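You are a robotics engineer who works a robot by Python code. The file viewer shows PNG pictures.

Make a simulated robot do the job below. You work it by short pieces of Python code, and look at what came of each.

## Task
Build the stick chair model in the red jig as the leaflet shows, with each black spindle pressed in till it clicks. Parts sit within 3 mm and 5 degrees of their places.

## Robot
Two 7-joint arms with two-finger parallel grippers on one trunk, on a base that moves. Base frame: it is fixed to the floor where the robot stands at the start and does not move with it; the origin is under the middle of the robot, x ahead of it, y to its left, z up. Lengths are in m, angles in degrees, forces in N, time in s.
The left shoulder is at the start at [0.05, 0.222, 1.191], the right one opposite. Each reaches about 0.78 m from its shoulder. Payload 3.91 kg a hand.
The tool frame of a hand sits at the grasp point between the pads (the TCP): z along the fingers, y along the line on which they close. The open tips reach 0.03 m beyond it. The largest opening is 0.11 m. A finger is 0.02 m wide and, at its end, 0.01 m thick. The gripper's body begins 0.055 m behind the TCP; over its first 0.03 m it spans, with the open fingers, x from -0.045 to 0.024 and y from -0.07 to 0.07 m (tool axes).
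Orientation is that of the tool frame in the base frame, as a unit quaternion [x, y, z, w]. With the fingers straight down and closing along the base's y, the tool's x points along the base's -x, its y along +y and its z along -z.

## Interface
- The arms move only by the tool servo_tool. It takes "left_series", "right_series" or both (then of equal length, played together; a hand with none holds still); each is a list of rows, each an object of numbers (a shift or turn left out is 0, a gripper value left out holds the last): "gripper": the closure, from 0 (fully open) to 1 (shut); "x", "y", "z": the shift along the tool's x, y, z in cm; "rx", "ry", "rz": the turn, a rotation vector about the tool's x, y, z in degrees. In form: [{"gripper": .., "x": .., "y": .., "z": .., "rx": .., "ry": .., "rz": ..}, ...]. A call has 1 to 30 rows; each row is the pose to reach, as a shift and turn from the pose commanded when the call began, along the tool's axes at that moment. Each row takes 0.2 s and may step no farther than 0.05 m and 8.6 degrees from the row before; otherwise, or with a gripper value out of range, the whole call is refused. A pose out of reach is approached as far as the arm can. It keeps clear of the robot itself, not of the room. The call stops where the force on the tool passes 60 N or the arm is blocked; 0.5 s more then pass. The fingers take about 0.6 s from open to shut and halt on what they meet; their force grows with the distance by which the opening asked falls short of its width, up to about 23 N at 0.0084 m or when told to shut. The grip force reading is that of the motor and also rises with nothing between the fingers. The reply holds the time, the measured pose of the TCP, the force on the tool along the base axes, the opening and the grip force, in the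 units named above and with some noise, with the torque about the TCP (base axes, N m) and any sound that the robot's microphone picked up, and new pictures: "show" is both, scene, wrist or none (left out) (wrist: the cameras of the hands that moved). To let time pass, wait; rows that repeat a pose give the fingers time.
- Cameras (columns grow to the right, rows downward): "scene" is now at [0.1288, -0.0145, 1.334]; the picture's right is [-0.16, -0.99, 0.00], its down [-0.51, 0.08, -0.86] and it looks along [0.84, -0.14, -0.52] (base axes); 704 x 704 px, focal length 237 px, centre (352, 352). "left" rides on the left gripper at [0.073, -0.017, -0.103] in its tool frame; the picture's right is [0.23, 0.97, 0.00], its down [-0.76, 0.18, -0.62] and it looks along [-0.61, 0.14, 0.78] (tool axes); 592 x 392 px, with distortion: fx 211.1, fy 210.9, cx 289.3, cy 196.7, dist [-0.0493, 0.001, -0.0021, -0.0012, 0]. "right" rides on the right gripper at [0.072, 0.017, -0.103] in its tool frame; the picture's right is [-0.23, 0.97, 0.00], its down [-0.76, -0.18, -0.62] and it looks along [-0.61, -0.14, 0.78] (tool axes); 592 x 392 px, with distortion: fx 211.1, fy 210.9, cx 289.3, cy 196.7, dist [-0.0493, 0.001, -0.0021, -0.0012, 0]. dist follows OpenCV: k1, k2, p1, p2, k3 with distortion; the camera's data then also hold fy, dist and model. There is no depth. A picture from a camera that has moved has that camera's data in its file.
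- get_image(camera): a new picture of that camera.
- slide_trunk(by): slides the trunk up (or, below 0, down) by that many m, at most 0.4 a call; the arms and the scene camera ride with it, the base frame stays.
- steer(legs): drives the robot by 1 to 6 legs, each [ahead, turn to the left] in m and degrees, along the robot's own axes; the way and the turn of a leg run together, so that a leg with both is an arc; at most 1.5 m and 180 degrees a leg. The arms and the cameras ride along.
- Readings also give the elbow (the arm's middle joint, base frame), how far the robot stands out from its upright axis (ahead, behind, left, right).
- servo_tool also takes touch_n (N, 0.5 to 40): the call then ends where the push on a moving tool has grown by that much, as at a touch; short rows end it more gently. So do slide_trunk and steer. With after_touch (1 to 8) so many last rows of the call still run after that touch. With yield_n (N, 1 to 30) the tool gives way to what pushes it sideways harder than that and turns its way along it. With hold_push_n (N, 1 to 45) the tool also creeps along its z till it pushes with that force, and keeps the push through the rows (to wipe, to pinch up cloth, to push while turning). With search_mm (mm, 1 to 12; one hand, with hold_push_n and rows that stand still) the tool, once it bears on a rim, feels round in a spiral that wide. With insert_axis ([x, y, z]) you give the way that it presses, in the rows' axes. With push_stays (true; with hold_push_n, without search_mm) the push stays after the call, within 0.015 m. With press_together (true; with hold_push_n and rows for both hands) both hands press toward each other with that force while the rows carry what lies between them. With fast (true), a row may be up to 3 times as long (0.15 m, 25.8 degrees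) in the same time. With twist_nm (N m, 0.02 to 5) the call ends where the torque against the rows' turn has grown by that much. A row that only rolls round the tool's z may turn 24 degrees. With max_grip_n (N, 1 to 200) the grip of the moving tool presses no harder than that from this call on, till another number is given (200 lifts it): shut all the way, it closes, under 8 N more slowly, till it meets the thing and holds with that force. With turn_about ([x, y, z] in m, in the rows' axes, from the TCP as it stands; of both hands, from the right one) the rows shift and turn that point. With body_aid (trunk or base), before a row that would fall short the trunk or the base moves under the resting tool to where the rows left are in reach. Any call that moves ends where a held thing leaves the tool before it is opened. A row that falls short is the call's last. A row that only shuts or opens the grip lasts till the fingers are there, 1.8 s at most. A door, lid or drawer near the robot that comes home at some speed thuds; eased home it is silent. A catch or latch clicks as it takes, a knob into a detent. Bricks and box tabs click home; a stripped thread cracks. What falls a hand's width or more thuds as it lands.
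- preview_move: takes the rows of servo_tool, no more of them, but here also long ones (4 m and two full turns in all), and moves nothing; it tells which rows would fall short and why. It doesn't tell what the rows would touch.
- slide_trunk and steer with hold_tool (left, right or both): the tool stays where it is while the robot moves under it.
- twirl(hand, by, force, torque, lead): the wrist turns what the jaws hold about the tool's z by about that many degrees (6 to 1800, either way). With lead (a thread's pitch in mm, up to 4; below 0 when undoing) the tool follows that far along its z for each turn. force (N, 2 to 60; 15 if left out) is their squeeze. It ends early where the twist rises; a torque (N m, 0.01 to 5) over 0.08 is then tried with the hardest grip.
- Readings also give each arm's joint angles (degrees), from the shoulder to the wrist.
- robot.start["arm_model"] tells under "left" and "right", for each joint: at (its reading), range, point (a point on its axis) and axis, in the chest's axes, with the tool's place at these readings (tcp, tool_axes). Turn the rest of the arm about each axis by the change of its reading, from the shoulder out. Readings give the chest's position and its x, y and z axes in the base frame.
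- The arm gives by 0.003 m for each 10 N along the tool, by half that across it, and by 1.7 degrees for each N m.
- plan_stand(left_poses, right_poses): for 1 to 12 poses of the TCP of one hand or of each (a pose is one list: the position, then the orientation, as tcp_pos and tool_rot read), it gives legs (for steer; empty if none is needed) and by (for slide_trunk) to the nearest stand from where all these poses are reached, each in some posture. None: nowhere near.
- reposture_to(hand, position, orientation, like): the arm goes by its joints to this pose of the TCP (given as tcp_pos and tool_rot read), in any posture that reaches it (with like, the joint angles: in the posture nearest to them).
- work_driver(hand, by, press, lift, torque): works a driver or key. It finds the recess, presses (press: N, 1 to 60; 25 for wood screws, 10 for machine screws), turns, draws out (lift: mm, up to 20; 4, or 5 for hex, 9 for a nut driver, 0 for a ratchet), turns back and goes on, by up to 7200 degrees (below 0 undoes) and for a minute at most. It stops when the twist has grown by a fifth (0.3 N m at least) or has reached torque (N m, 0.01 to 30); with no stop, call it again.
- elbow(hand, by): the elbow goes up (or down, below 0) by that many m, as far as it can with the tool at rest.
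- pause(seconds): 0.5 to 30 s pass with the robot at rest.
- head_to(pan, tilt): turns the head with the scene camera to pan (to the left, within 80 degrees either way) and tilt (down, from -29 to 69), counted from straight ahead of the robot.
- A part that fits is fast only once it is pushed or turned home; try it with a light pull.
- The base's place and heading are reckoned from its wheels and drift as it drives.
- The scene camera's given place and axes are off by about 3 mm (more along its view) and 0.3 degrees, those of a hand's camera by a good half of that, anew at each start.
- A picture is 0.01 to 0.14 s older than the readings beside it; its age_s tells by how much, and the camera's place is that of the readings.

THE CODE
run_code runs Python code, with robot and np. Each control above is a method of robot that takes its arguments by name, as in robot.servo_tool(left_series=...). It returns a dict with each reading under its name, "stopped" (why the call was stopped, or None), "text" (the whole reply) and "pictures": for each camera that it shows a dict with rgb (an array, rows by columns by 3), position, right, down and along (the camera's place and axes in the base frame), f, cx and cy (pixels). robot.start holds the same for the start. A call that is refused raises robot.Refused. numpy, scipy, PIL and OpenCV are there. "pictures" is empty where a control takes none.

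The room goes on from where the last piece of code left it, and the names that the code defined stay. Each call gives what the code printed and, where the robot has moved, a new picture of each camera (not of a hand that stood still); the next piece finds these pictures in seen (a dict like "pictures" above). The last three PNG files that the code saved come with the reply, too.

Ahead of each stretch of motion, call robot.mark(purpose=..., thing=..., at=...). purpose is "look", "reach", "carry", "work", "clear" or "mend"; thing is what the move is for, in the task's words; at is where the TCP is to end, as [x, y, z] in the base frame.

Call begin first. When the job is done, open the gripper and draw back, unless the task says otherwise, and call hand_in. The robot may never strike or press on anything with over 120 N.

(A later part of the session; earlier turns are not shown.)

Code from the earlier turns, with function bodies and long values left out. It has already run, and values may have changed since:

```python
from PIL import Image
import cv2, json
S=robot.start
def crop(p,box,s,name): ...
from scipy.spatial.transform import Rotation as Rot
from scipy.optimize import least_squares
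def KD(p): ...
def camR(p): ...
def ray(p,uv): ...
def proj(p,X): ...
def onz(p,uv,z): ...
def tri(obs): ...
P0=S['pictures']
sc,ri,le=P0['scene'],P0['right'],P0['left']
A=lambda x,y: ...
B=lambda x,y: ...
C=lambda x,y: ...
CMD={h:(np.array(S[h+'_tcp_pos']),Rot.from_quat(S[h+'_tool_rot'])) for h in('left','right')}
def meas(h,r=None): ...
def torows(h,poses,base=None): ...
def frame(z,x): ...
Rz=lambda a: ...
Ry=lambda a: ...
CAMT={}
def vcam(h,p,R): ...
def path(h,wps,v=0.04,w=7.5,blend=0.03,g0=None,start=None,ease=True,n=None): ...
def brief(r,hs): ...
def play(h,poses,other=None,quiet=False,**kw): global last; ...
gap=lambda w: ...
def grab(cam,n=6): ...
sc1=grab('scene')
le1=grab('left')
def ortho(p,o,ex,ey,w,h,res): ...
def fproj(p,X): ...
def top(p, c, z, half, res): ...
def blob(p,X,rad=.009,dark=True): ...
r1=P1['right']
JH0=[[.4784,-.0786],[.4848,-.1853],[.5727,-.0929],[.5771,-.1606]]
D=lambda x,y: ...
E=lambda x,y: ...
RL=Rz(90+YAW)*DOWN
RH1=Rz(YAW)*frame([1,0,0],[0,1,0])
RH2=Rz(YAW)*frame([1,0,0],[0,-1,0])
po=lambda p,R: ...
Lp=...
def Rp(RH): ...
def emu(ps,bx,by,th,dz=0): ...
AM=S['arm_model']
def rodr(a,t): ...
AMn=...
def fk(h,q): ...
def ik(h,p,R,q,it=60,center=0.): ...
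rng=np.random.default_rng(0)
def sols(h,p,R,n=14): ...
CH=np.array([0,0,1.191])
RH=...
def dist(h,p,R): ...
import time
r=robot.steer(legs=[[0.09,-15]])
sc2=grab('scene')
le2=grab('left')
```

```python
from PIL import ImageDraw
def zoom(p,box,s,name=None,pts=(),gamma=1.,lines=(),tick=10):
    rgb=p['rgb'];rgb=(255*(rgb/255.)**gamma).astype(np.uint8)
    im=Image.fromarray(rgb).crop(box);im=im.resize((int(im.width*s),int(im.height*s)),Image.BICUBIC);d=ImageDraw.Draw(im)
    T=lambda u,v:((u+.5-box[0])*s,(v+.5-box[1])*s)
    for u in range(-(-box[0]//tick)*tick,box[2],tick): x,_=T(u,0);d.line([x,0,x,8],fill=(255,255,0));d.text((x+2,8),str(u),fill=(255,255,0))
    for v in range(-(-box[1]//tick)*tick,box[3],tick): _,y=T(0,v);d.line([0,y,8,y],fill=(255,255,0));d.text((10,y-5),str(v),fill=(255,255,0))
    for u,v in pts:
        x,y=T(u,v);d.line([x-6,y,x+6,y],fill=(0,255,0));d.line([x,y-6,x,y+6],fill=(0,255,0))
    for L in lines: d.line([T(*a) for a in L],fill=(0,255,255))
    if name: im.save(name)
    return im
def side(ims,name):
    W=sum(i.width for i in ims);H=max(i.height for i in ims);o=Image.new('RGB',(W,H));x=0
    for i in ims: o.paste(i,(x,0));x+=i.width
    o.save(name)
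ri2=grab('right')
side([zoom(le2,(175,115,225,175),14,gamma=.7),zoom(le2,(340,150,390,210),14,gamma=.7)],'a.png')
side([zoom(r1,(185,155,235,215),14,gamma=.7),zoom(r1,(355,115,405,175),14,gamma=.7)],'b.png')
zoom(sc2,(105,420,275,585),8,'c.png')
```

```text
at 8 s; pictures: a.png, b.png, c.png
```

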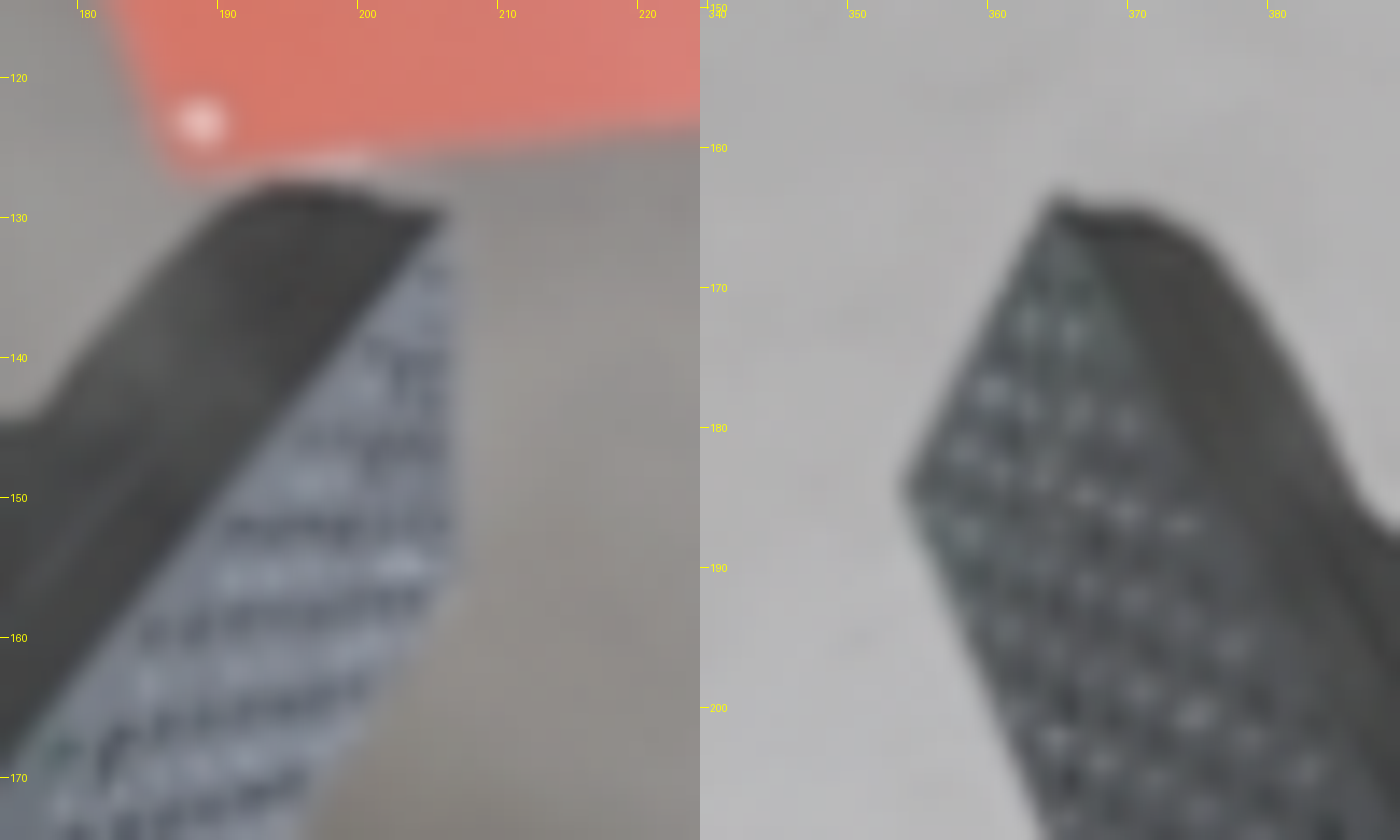

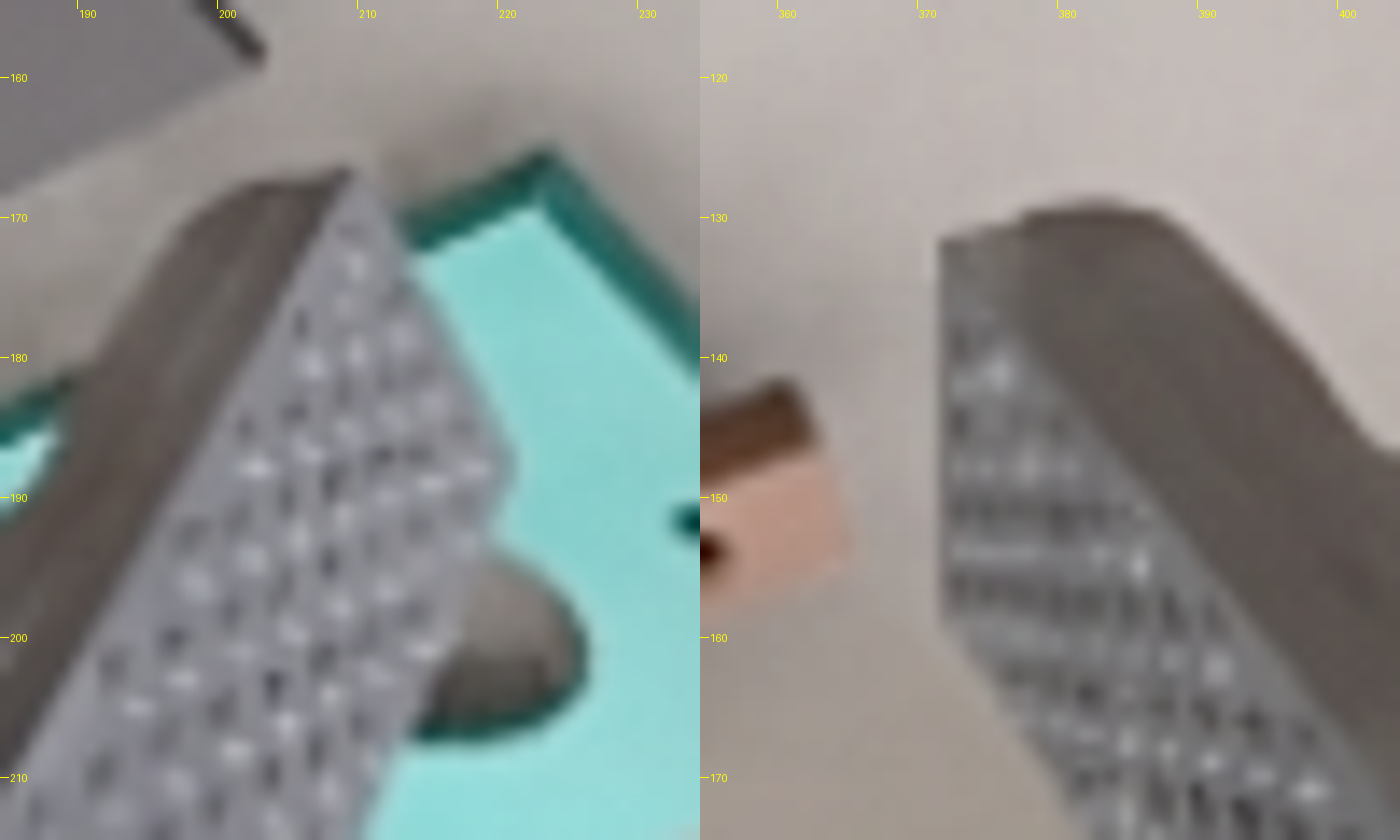

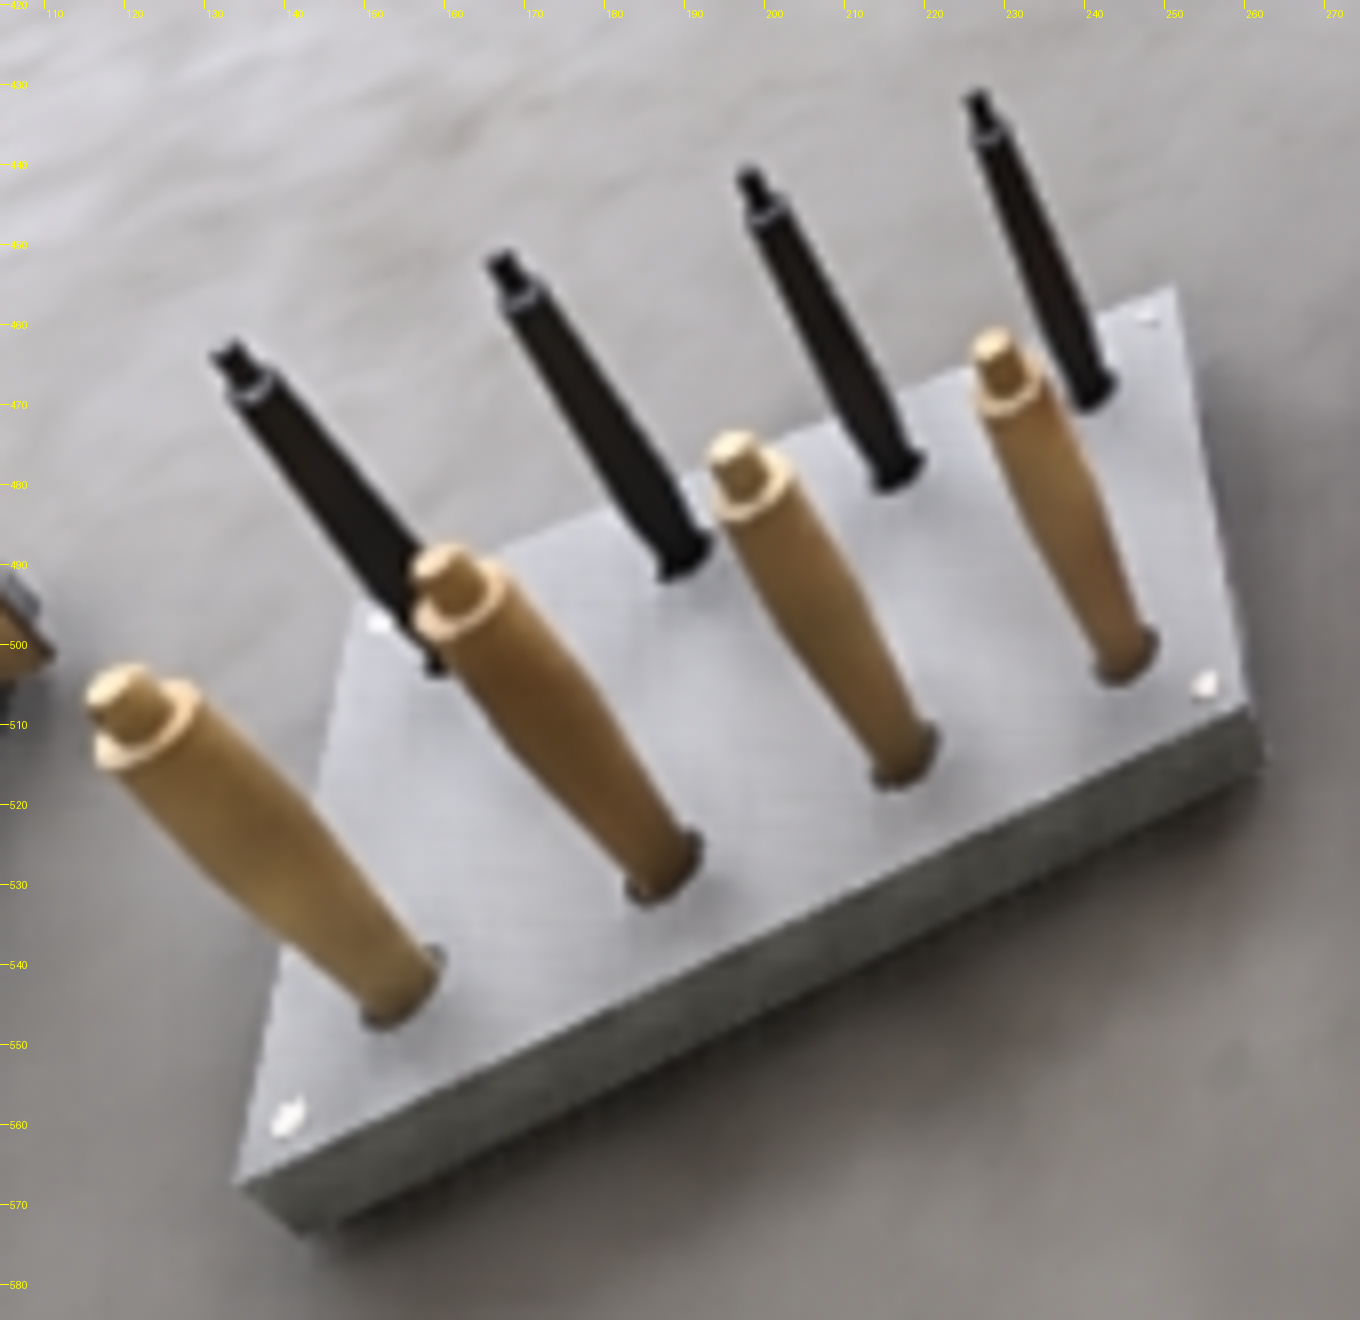

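```python
FT={'left':[(207,129.3),(207.2,156),(364.7,162.6),(353.3,184.3)],'right':[(209.9,166.4),(221.4,187.6),(371.5,131.5),(371.6,158.9)]}
I=Rot.identity()
def tcam(h,t=None,dr=(0,0,0)):
    c=dict(P0[h]);M=Rot.from_rotvec(np.radians(dr)).as_matrix()@CAMT[h][1]
    c.update(position=np.array(CAMT[h][0] if t is None else t),right=M[:,0],down=M[:,1],along=M[:,2]);return c
for h in FT:
    g_=S[h+'_finger_gap']/2
    def res(x):
        a=x[3];X=[[a,-g_,.03],[-a,-g_,.03],[a,g_,.03],[-a,g_,.03]]
        return (fproj(tcam(h,x[:3]),np.array(X))-FT[h]).ravel()
    s=least_squares(res,np.r_[CAMT[h][0],.01]);print(h,s.x,s.fun.round(2))
    p,R=meas(h);print('  reported',R.inv().apply((le2 if h=='left' else ri2)['position']-p))
F_=lambda x,y:(105+x/8-.5,420+y/8-.5);G_=lambda x,y:(60+x/3.5-.5,y/3.5-.5);H_=lambda x,y:(210+x/10-.5,360+y/10-.5)
for n,a,b,c in [('lt0',(114,690),(1186,288),(148,457)),('lt1',(438,564),(1066,296),(408,418)),('lt2',(731,449),(947,307),(660,383)),('lt3',(991,345),(828,315),(902,350)),
 ('lb0',(401,985),(1093,243),(298,862)),('lb1',(663,866),(1003,251),(525,824)),('lb2',(903,755),(913,259),(749,784)),('lb3',(1124,655),(822,266),(960,750)),
 ('st0',(226,352),(1146,464),(233,232)),('st1',(499,260),(1044,471),(461,202)),('st2',(748,174),(941,478),(680,173)),('st3',(975,96),(840,486),(893,146))]:
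    print(n,tri([(sc2,F_(*a)),(le2,G_(*b)),(sc1,H_(*c))]))
```

```text
left [ 0.0708 -0.0149 -0.1029  0.0099] [ 0.09 -0.3   0.02 -0.26 -0.2   0.27  0.08  0.36]
  reported [ 0.0732 -0.017  -0.1028]
right [ 0.0699  0.0163 -0.0974  0.0097] [-0.06 -0.35  0.04  0.27  0.14  0.31 -0.13 -0.23]
  reported [ 0.0725  0.0176 -0.1037]
lt0 (array([0.513 , 0.179 , 1.0011]), [array([-0.2,  0.5]), array([0.4, 0.1]), array([ 0.4, -0.2])])
lt1 (array([0.5154, 0.1296, 1.0018]), [array([-0.2,  0.4]), array([0.6, 0.1]), array([ 0.6, -0.2])])
lt2 (array([0.519 , 0.0809, 1.001 ]), [array([-0.3,  0.5]), array([0.4, 0.1]), array([ 0.5, -0.2])])
lt3 (array([0.5208, 0.0318, 1.0021]), [array([-0. ,  0.8]), array([0.4, 0.2]), array([ 0.4, -0.5])])
lb0 (array([0.5123, 0.1789, 0.8788]), [array([-0.1,  0.7]), array([0.5, 0.1]), array([ 0.5, -0.3])])
lb1 (array([0.5157, 0.1306, 0.8775]), [array([-0. ,  0.5]), array([0.5, 0.1]), array([ 0.5, -0.3])])
lb2 (array([0.5187, 0.0813, 0.8777]), [array([0.2, 0.4]), array([0.3, 0.1]), array([ 0.2, -0.3])])
lb3 (array([0.5209, 0.0322, 0.8777]), [array([0.2, 0.5]), array([0.6, 0.1]), array([ 0.4, -0.4])])
st0 (array([0.5894, 0.1823, 0.9986]), [array([0.1, 0.8]), array([0.7, 0.2]), array([ 0.6, -0.4])])
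st1 (array([0.5916, 0.1334, 0.9992]), [array([-0.1,  0.7]), array([0.4, 0.2]), array([ 0.4, -0.3])])
st2 (array([0.5937, 0.0844, 1.0002]), [array([-0.2,  0.8]), array([0.3, 0.2]), array([ 0.5, -0.4])])
st3 (array([0.5965, 0.0361, 1.0003]), [array([-0.3,  0.8]), array([0. , 0.3]), array([ 0.3, -0.4])])
at 8 s; pictures: none, as the robot has not moved
```

```python
TRUE={'left':np.array([.0708,-.0149,-.1029]),'right':np.array([.0699,.0163,-.0974])}
REP={'left':np.array([.0732,-.017,-.1028]),'right':np.array([.0722,.0173,-.1032])}
def hcam(h,n=4,wait=.3):
    """settled picture; 'position' is corrected for the mount; 'tcp','R' are the tool pose that the camera data imply"""
    time.sleep(wait);c=grab(h,n)
    R=Rot.from_matrix(camR(c)@CAMT[h][1].T);c['R']=R;c['raw']=c['position'].copy();c['tcp']=c['position']-R.apply(REP[h])
    c['position']=c['tcp']+R.apply(TRUE[h]);c['meas']=meas(h)[0];c['cmd']=CMD[h][0].copy();return c
LEG=np.array([[.5127,.179],[.5155,.130],[.5185,.081],[.5209,.032]])
SPN=np.array([[.5894,.1823],[.5916,.1334],[.5939,.0846],[.5964,.036]])
pg=np.r_[LEG[3],1.045]
ps=path('left',[(pg+[0,0,.03],RL,gap(.04)),(pg,RL,None)],w=8)
print(len(ps),robot.preview_move(left_series=torows('left',ps))['text'])
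robot.mark(purpose='reach',thing='leg',at=np.r_[LEG[3],.962].tolist())
r=play('left',ps)
c1=hcam('left');s1=grab('scene',3);print(c1['tcp'],np.degrees((c1['R']*RL.inv()).as_rotvec()))
pts=[np.r_[l,z] for l in LEG for z in(1.0015,.8765)]+[np.r_[l,z] for l in SPN for z in(1.0,.8765)]
zoom(c1,(200,0,460,230),5.5,'a.png',fproj(c1,np.array(pts)),tick=20)
```

```text
16 every row is in reach
left t 11.5 pos [0.5207 0.0328 1.0443] cmd [0.5209 0.032  1.045 ] dR [0.23 0.41 0.02] F [-0.1, -0.7, 1.0] M [-0.01, -0.01, 0.02] gap 0.0396 grip 0.1
  stopped: None {"left joints allow a turn about the tool's z of": [160.0, -190.0]}
[0.5191 0.032  1.0433] [0.0679 0.2624 0.0948]
at 11 s; pictures: scene, left, a.png
```

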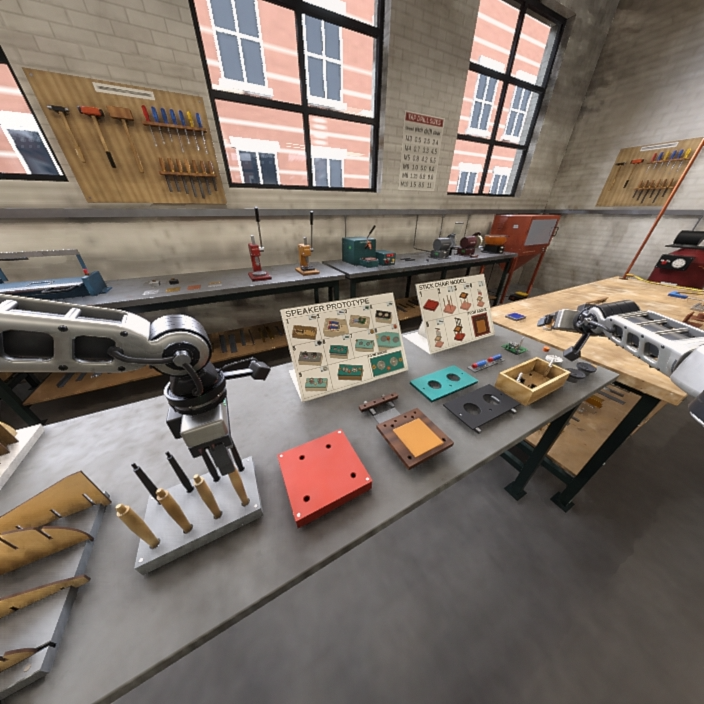

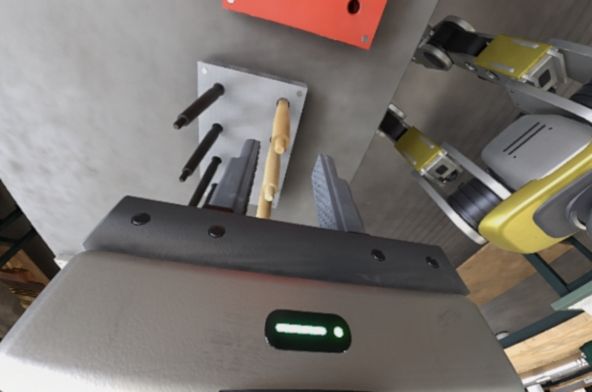

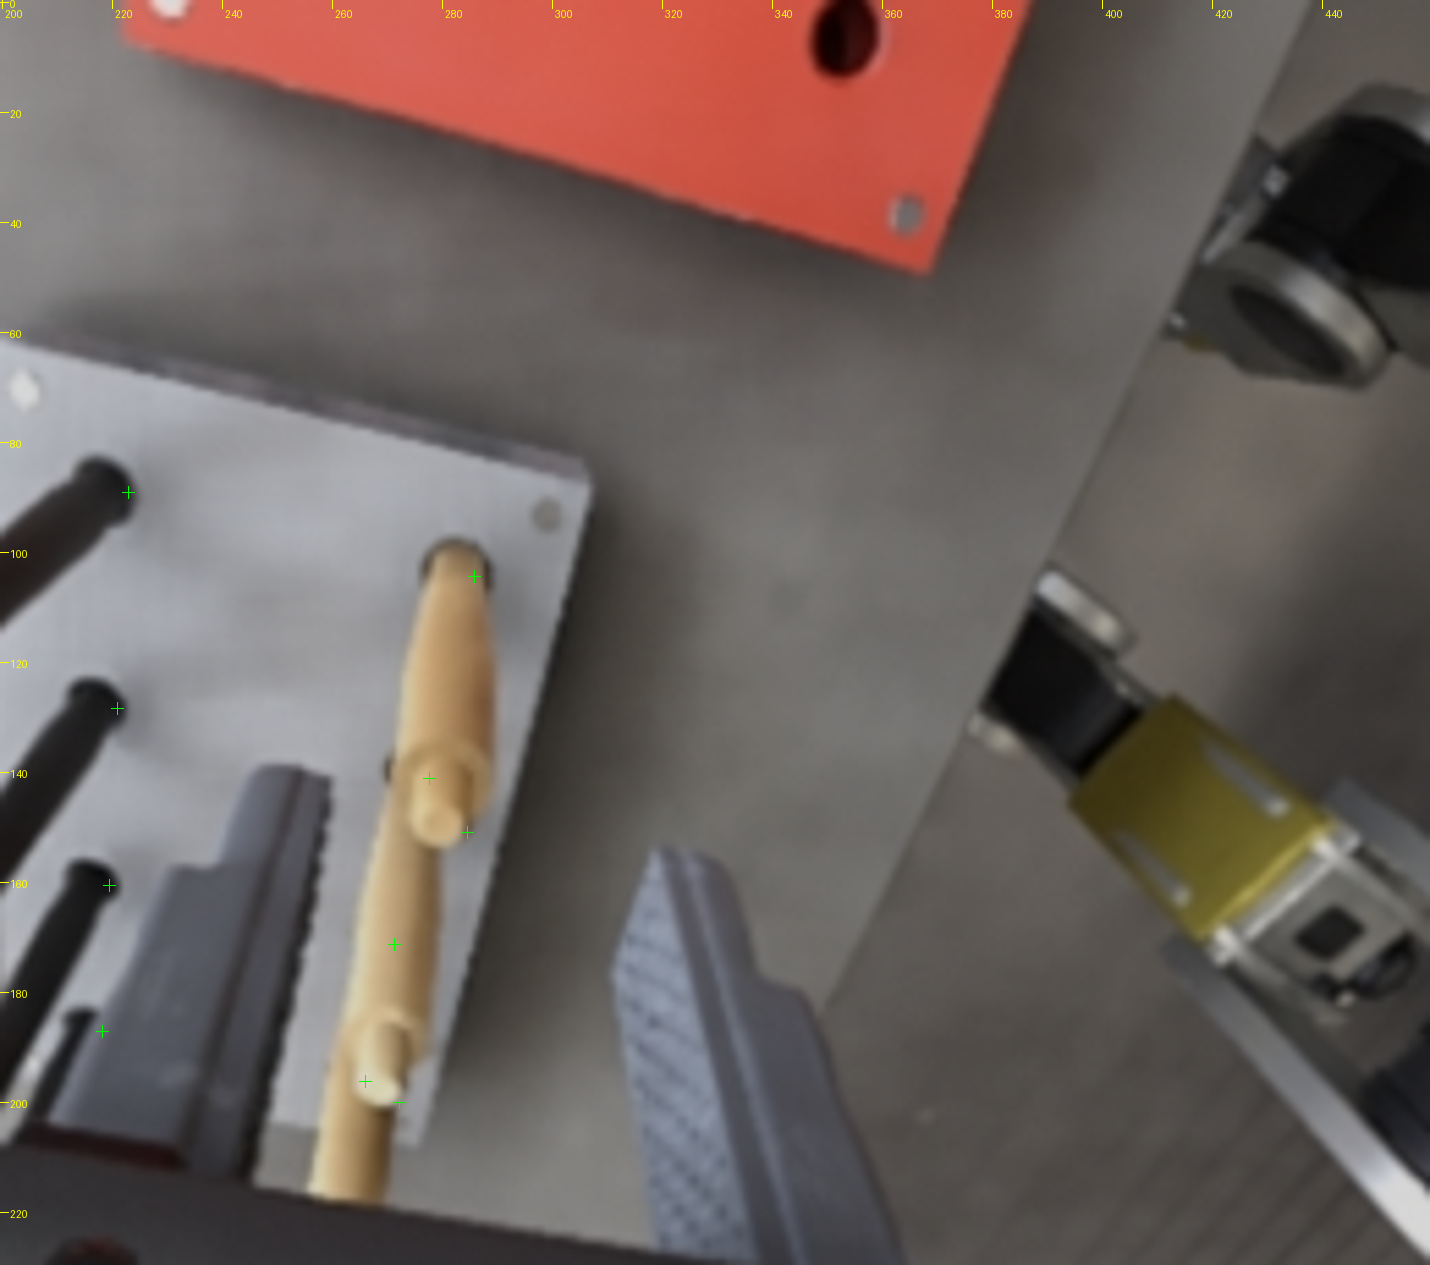

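```python
OBS=[] # (pic, cam, epoch, name, uv)
def raw(p): 
    q=dict(p);q['position']=p.get('raw',p['position']);return q
def add(p,cam,ep,name,uv): OBS.append((raw(p),cam,ep,name,np.array(uv,float)))
PTS={}
JN=['jNL','jNR','jFL','jFR']
for n,j in zip(JN,JH0):
    PTS[n]=np.r_[j,.8735]
    for p,cam,ep in[(sc1,'scene',0),(ri,'right',0),(le1,'left',0),(sc2,'scene',1),(le2,'left',1)]:
        add(p,cam,ep,n,blob(p,j+[.8735],.012)[0])
Z_=lambda x,y:(200+x/5.5-.5,y/5.5-.5)
def spot(p,uv,r=3.5,sign=1,ch=None):
    g=p['rgb'].astype(float);g=g.mean(2) if ch is None else g@np.array(ch,float)
    uv=np.array(uv,float)
    for _ in range(4):
        a=np.arange(-r,r+.01,.1);U,V=np.meshgrid(a,a);rr=np.hypot(U,V)
        s=cv2.remap(g.astype(np.float32),(U+uv[0]).astype(np.float32),(V+uv[1]).astype(np.float32),cv2.INTER_CUBIC)*sign
        d=s-np.median(s[(rr>.85*r)&(rr<r)]);w=np.clip(d/d[rr<r*.8].max()-.35,0,.4)*(rr<r*.9)
        uv=uv+[(w*U).sum()/w.sum(),(w*V).sum()/w.sum()]
    return uv
for n,a,b,c,d,e in [('lt0',(114,690),(1186,288),(148,457),None,None),('lt1',(438,564),(1066,296),(408,418),None,None),('lt2',(731,449),(947,307),(660,383),(381,1091),None),('lt3',(991,345),(828,315),(902,350),(438,825),None),
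 ('lb3',(1124,655),(822,266),(960,750),(456,572),None),('st0',(226,352),(1146,464),(233,232),None,None),('st1',(499,260),(1044,471),(461,202),None,None),('st2',(748,174),(941,478),(680,173),None,None),('st3',(975,96),(840,486),(893,146),None,None)]:
    add(sc2,'scene',1,n,F_(*a));add(le2,'left',1,n,G_(*b));add(sc1,'scene',0,n,H_(*c))
    if d: add(c1,'left',1,n,Z_(*d))
    PTS[n]=tri([(sc2,F_(*a)),(le2,G_(*b))])[0]
for n,os_ in {'rNR':[(sc2,'scene',1,F_(1206,685),1),(le2,'left',1,G_(790,235),1),(sc1,'scene',0,H_(1038,790),1),(c1,'left',1,Z_(546,515),-1),(le1,'left',0,C(857,464),1)],
   'rFR':[(sc2,'scene',1,F_(1148,316),1),(le2,'left',1,G_(807,439),1),(sc1,'scene',0,H_(1006,457),1),(c1,'left',1,Z_(23,388),1)],
   'rNL':[(sc2,'scene',1,F_(289,1116),1),(le2,'left',1,G_(1127,206),1),(sc1,'scene',0,H_(204,941),1),(le1,'left',0,C(1220,524),1)]}.items():
    for p,cam,ep,uv,sg in os_: add(p,cam,ep,n,spot(p,uv,4.5 if p is c1 else 3,sg))
    PTS[n]=onz(os_[0][0],os_[0][3],.8765)
for p,cam,ep,uv in[(sc2,'scene',1,(298,518.5)),(le2,'left',1,G_(641,130)),(sc1,'scene',0,A(517,677)),(c1,'left',1,Z_(906,213)),(le1,'left',0,C(697,319)),(ri,'right',0,B(861,89))]:
    add(p,cam,ep,'jsNL',spot(p,uv,6 if p is c1 else 3,1,[-1,1,1] if cam=='left' else [0,1,1]))
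PTS['jsNL']=onz(le2,G_(641,130),.8735)
CAL={'left':np.r_[TRUE['left']-REP['left'],0,0,0],'right':np.r_[TRUE['right']-REP['right'],0,0,0],'scene':np.zeros(6)};ODO={0:np.zeros(3)}
def corr(p,cam,ep=1,cal=None,odo=None):
    k=(cal or CAL)[cam];M=p['M'] if 'M' in p else camR(p);pos=np.array(p.get('raw',p['position']),float)
    Rt=M@CAMT[cam][1].T if cam!='scene' else M
    pos2=pos+Rt@k[:3];M2=Rt@cv2.Rodrigues(np.radians(k[3:]))[0]@Rt.T@M
    o=(odo or ODO).get(ep)
    if o is not None:
        Q=cv2.Rodrigues(np.radians([0,0,o[2]]))[0];c=np.array([.5,-.1,0]);pos2=Q@(pos2-c)+c+[o[0],o[1],0];M2=Q@M2
    q=dict(p);q.update(raw=pos,M=M,position=pos2,right=M2[:,0],down=M2[:,1],along=M2[:,2]);return q
def BA(show=True):
    names=sorted({o[3] for o in OBS});cams=['left','right','scene'];eps=sorted(ODO)
    pics={}
    for o in OBS: pics.setdefault((id(o[0]['rgb']),o[1],o[2]),[o[0],[],[]]);e=pics[(id(o[0]['rgb']),o[1],o[2])];e[1].append(names.index(o[3]));e[2].append(o[4])
    n0=18+3*len(eps)
    def un(x): return {c:x[6*i:6*i+6] for i,c in enumerate(cams)},{e:x[18+3*i:21+3*i] for i,e in enumerate(eps)},x[n0:].reshape(-1,3)
    def res(x):
        cal,odo,X=un(x);out=[]
        for (_,cam,ep),(p,ix,uv) in pics.items(): out.append((fproj(corr(p,cam,ep,cal,odo),X[ix])-np.array(uv)).ravel()/.25)
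        for h in('left','right'):
            g_=S[h+'_finger_gap']/2;a=.01
            out.append((fproj(tcam(h,REP[h]+cal[h][:3],cal[h][3:]),np.array([[a,-g_,.03],[-a,-g_,.03],[a,g_,.03],[-a,g_,.03]]))-FT[h]).ravel()/.5)
            out+= [cal[h][:3]/.003,cal[h][3:]/.25]
        out+=[cal['scene'][:3]/[.003,.003,.006],cal['scene'][3:]/.3]+[odo[e]/[.004,.004,.4] for e in eps]
        return np.concatenate(out)
    x0=np.concatenate([CAL[c] for c in cams]+[ODO[e] for e in eps]+[PTS[n] for n in names])
    s=least_squares(res,x0,x_scale='jac',loss='soft_l1');cal,odo,X=un(s.x);CAL.update(cal);ODO.update(odo);PTS.update(dict(zip(names,X)))
    if show:
        print(CAL,ODO,'rms',np.sqrt(np.mean(s.fun**2)))
        for n in names: print(n,PTS[n],max(np.abs(fproj(corr(o[0],o[1],o[2]),PTS[n])[0]-o[4]).max() for o in OBS if o[3]==n).round(2))
BA()
```

```text
{'left': array([-0.0018,  0.0022, -0.0013, -0.0341,  0.1006, -0.0314]), 'right': array([-0.002 , -0.002 ,  0.0052, -0.3592,  0.0516, -0.1256]), 'scene': array([-0.0013,  0.001 , -0.001 , -0.0539,  0.014 , -0.2267])} {0: array([ 0.    , -0.0004,  0.0227])} rms 0.6926357721382467
jFL [ 0.5771 -0.0937  0.868 ] 0.16
jFR [ 0.581  -0.1614  0.868 ] 0.19
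jNL [ 0.4813 -0.0794  0.8683] 0.31
jNR [ 0.4875 -0.1866  0.8687] 0.27
jsNL [ 0.4578 -0.0577  0.8696] 0.3
lb3 [0.5242 0.0337 0.869 ] 0.55
lt0 [0.5158 0.1834 0.9947] 0.36
lt1 [0.5184 0.1334 0.9953] 0.16
lt2 [0.521  0.0834 0.9964] 0.52
lt3 [0.5241 0.0341 0.9964] 0.41
rFR [0.6207 0.0223 0.8721] 0.38
rNL [0.4981 0.1999 0.8689] 0.29
rNR [0.5082 0.0161 0.8706] 0.31
st0 [0.5941 0.1873 0.9915] 0.15
st1 [0.5964 0.1374 0.9922] 0.08
st2 [0.5984 0.0875 0.9935] 0.18
st3 [0.6011 0.0384 0.9939] 0.29
at 11 s; pictures: none, as the robot has not moved
```

```python
def hcam(h,n=4,wait=.25):
    time.sleep(wait);c=grab(h,n)
    R=Rot.from_matrix(camR(c)@CAMT[h][1].T);tcp=c['position']-R.apply(REP[h])
    c=corr(c,h);c.update(R=R,tcp=tcp,meas=meas(h)[0],cmd=CMD[h][0].copy(),cmdR=CMD[h][1]);return c
def off(c): return c['cmd']-c['tcp'],c['cmdR']*c['R'].inv()
def aim(c,p,R):
    d,dR=off(c);return np.array(p)+d,dR*R
def rep(c,R): print('   true tcp',c['tcp'],'tilt',np.degrees((c['R']*R.inv()).as_rotvec()).round(2))
p,R=aim(c1,[.5241,.034,.953],RL)
r=play('left',path('left',[(np.r_[p[:2],1.025],R,None),(p,R,gap(.03))],v=.025,blend=.005))
c2=hcam('left');rep(c2,RL)
zoom(c2,(200,0,400,230),5.5,'a.png',fproj(c2,np.array([PTS['lb3'],PTS['rNR'],PTS['rFR'],[.5241,.034,.945]])),tick=20)
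```

```text
Traceback (most recent call last):
  File "code16", line 10, in <module>
    p,R=aim(c1,[.5241,.034,.953],RL)
        ~~~^^^^^^^^^^^^^^^^^^^^^^^^^
  File "code16", line 8, in aim
    d,dR=off(c);return np.array(p)+d,dR*R
         ~~~^^^
  File "code16", line 6, in off
    def off(c): return c['cmd']-c['tcp'],c['cmdR']*c['R'].inv()
                                         ~^^^^^^^^
KeyError: 'cmdR'
at 11 s; pictures: none, as the robot has not moved
```

```python
c1['cmdR']=RL
p,R=aim(c1,[.5241,.034,.953],RL)
r=play('left',path('left',[(np.r_[p[:2],1.025],R,None),(p,R,gap(.03))],v=.025,blend=.005))
c2=hcam('left');rep(c2,RL)
zoom(c2,(200,0,400,230),5.5,'a.png',fproj(c2,np.array([PTS['lb3'],PTS['rNR'],PTS['rFR'],[.5241,.034,.945]])),tick=20)
```

```text
left t 12.9 pos [0.525  0.0338 0.9534] cmd [0.5259 0.034  0.9547] dR [ 0.08 -0.22  0.12] F [1.0, 0.3, -0.4] M [-0.04, 0.01, 0.0] gap 0.0315 grip 0.1
  stopped: None {"left joints allow a turn about the tool's z of": [160.0, -180.0]}
   true tcp [0.5238 0.0345 0.9542] tilt [-0.08 -0.36 -0.03]
at 13 s; pictures: scene, left, a.png
```

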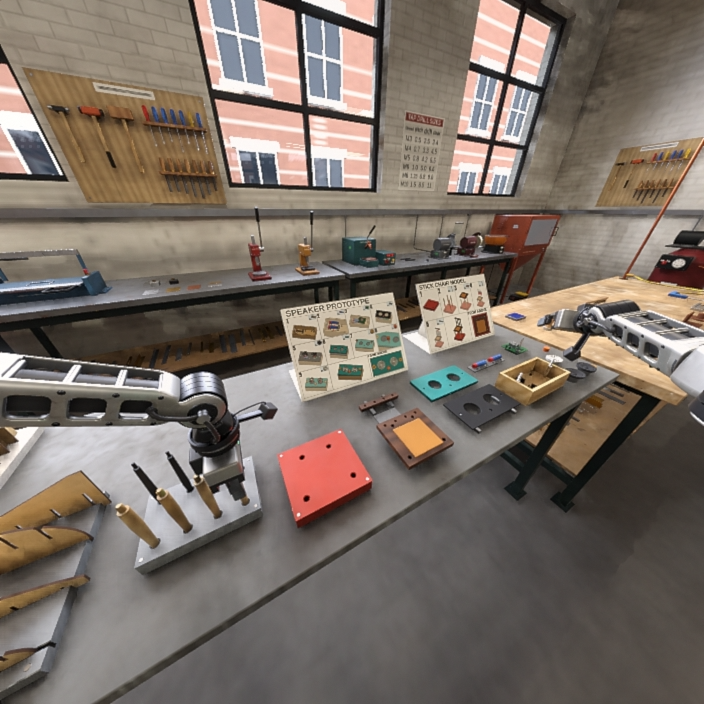

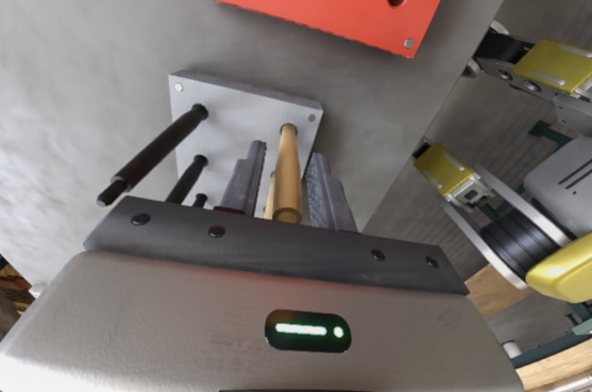

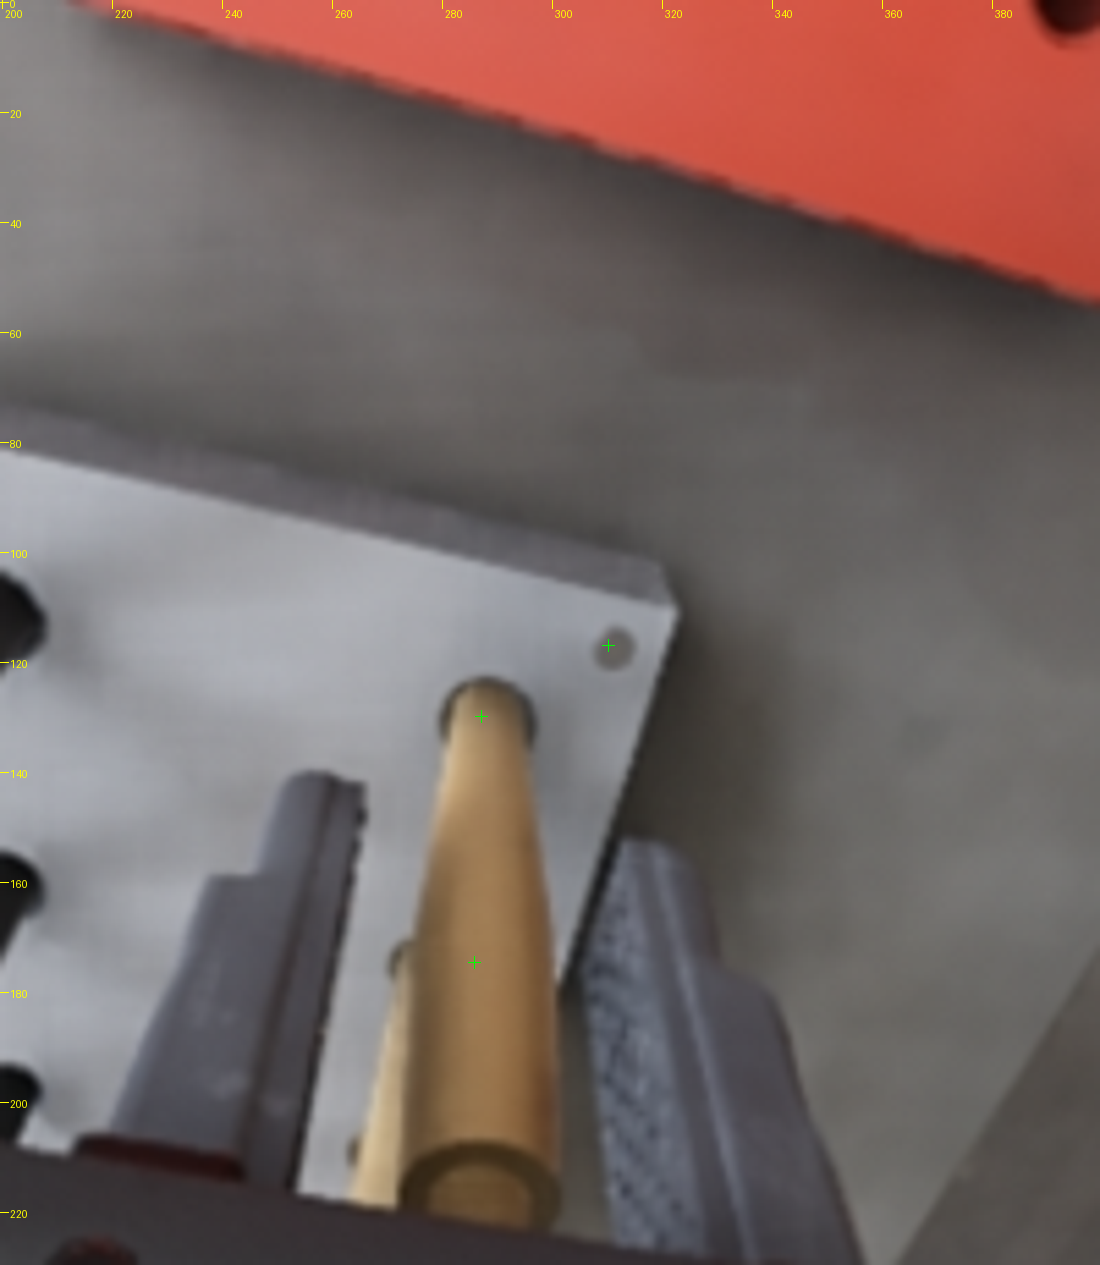

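```python
add(c2,'left',1,'rNR',spot(c2,Z_(614,648),6,-1));add(c2,'left',1,'lb3',Z_(489,722))
add(c2,'left',1,'rFR',spot(c2,(179,87),7,1));add(c2,'left',1,'jsNL',spot(c2,(409,43),9,1,[-1,1,1]))
BA()
def tc(h): return tcam(h,REP[h]+CAL[h][:3],CAL[h][3:])
print('shoulder in tool',onz(tc('left'),(286.6,217),-.033),'hole',onz(tc('left'),Z_(489,722),c2['tcp'][2]-PTS['lb3'][2]))
p=CMD['left'][0]+[-.0003,0,0]
r=play('left',[(p,RL,gap(.018)),(p,RL,1.),(p,RL,1.)])
c3=hcam('left');rep(c3,RL)
if abs(r['left_finger_gap']-.015)<.004:
    tgt=np.r_[PTS['jNR'][:2],.988]
    robot.mark(purpose='carry',thing='leg',at=np.r_[tgt[:2],.953].tolist())
    pj=tgt+off(c3)[0]
    r=play('left',path('left',[(p+[0,0,.05],RL,None),(np.r_[pj[:2],p[2]+.05],RL,None),(pj,RL,None)],v=[.014,.035,.015],blend=.015))
    c4=hcam('left');rep(c4,RL);s4=grab('scene',4)
    side([zoom(c3,(240,80,340,230),7,tick=20),zoom(c4,(240,80,340,230),7,None,fproj(c4,PTS['jNR']),tick=20)],'a.png')
    zoom(s4,(310,420,400,500),12,'b.png')
```

```text
{'left': array([-0.0019,  0.0014, -0.0009, -0.159 ,  0.0681, -0.0629]), 'right': array([-0.0018, -0.003 ,  0.0052, -0.7081, -0.0385, -0.2464]), 'scene': array([-0.0016,  0.0014,  0.0006, -0.0284, -0.06  , -0.1976])} {0: array([ 0.0007, -0.0011,  0.0433])} rms 0.8893925592789134
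jFL [ 0.5771 -0.093   0.8695] 0.2
jFR [ 0.581  -0.1604  0.8693] 0.22
jNL [ 0.4817 -0.0789  0.8697] 0.33
jNR [ 0.4879 -0.1856  0.8699] 0.35
jsNL [ 0.4582 -0.0571  0.8714] 1.01
lb3 [0.5238 0.0336 0.8712] 0.67
lt0 [0.5158 0.1827 0.9956] 0.45
lt1 [0.5184 0.1329 0.9962] 0.14
lt2 [0.5215 0.0833 0.9966] 0.27
lt3 [0.5246 0.0341 0.9965] 0.52
rFR [0.6201 0.0225 0.8731] 0.73
rNL [0.4982 0.1992 0.8704] 0.34
rNR [0.5082 0.0161 0.8726] 0.47
st0 [0.594  0.1868 0.9923] 0.15
st1 [0.5963 0.1371 0.993 ] 0.09
st2 [0.5982 0.0873 0.9943] 0.17
st3 [0.6009 0.0383 0.9947] 0.29
shoulder in tool [ 0.0043 -0.0009 -0.033 ] hole [0.0008 0.0009 0.0829]
left t 13.6 pos [0.5244 0.034  0.954 ] cmd [0.5256 0.034  0.9547] dR [0.24 0.25 0.02] F [-0.3, -0.3, -0.3] M [0.0, -0.04, -0.02] gap 0.0155 grip 23.4
  stopped: None {'left_mean force': [0.1, -0.25, -0.1], 'right_mean force': [-0.02, -0.07, -0.07], "left joints allow a turn about the tool's z of": [160.0, -180.0]}
   true tcp [0.523  0.0344 0.955 ] tilt [ 0.12  0.02 -0.01]
left t 16.6 pos [ 0.4898 -0.1866  0.9879] cmd [ 0.4905 -0.186   0.9878] dR [-0.17  0.32  0.02] F [-0.4, 0.3, 0.5] M [-0.03, 0.01, -0.04] gap 0.0155 grip 23.1
  stopped: None {"left joints allow a turn about the tool's z of": [170.0, -190.0]}
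   true tcp [ 0.4883 -0.1861  0.9869] tilt [-0.14  0.17  0.02]
at 17 s; pictures: scene, left, a.png, b.png
```

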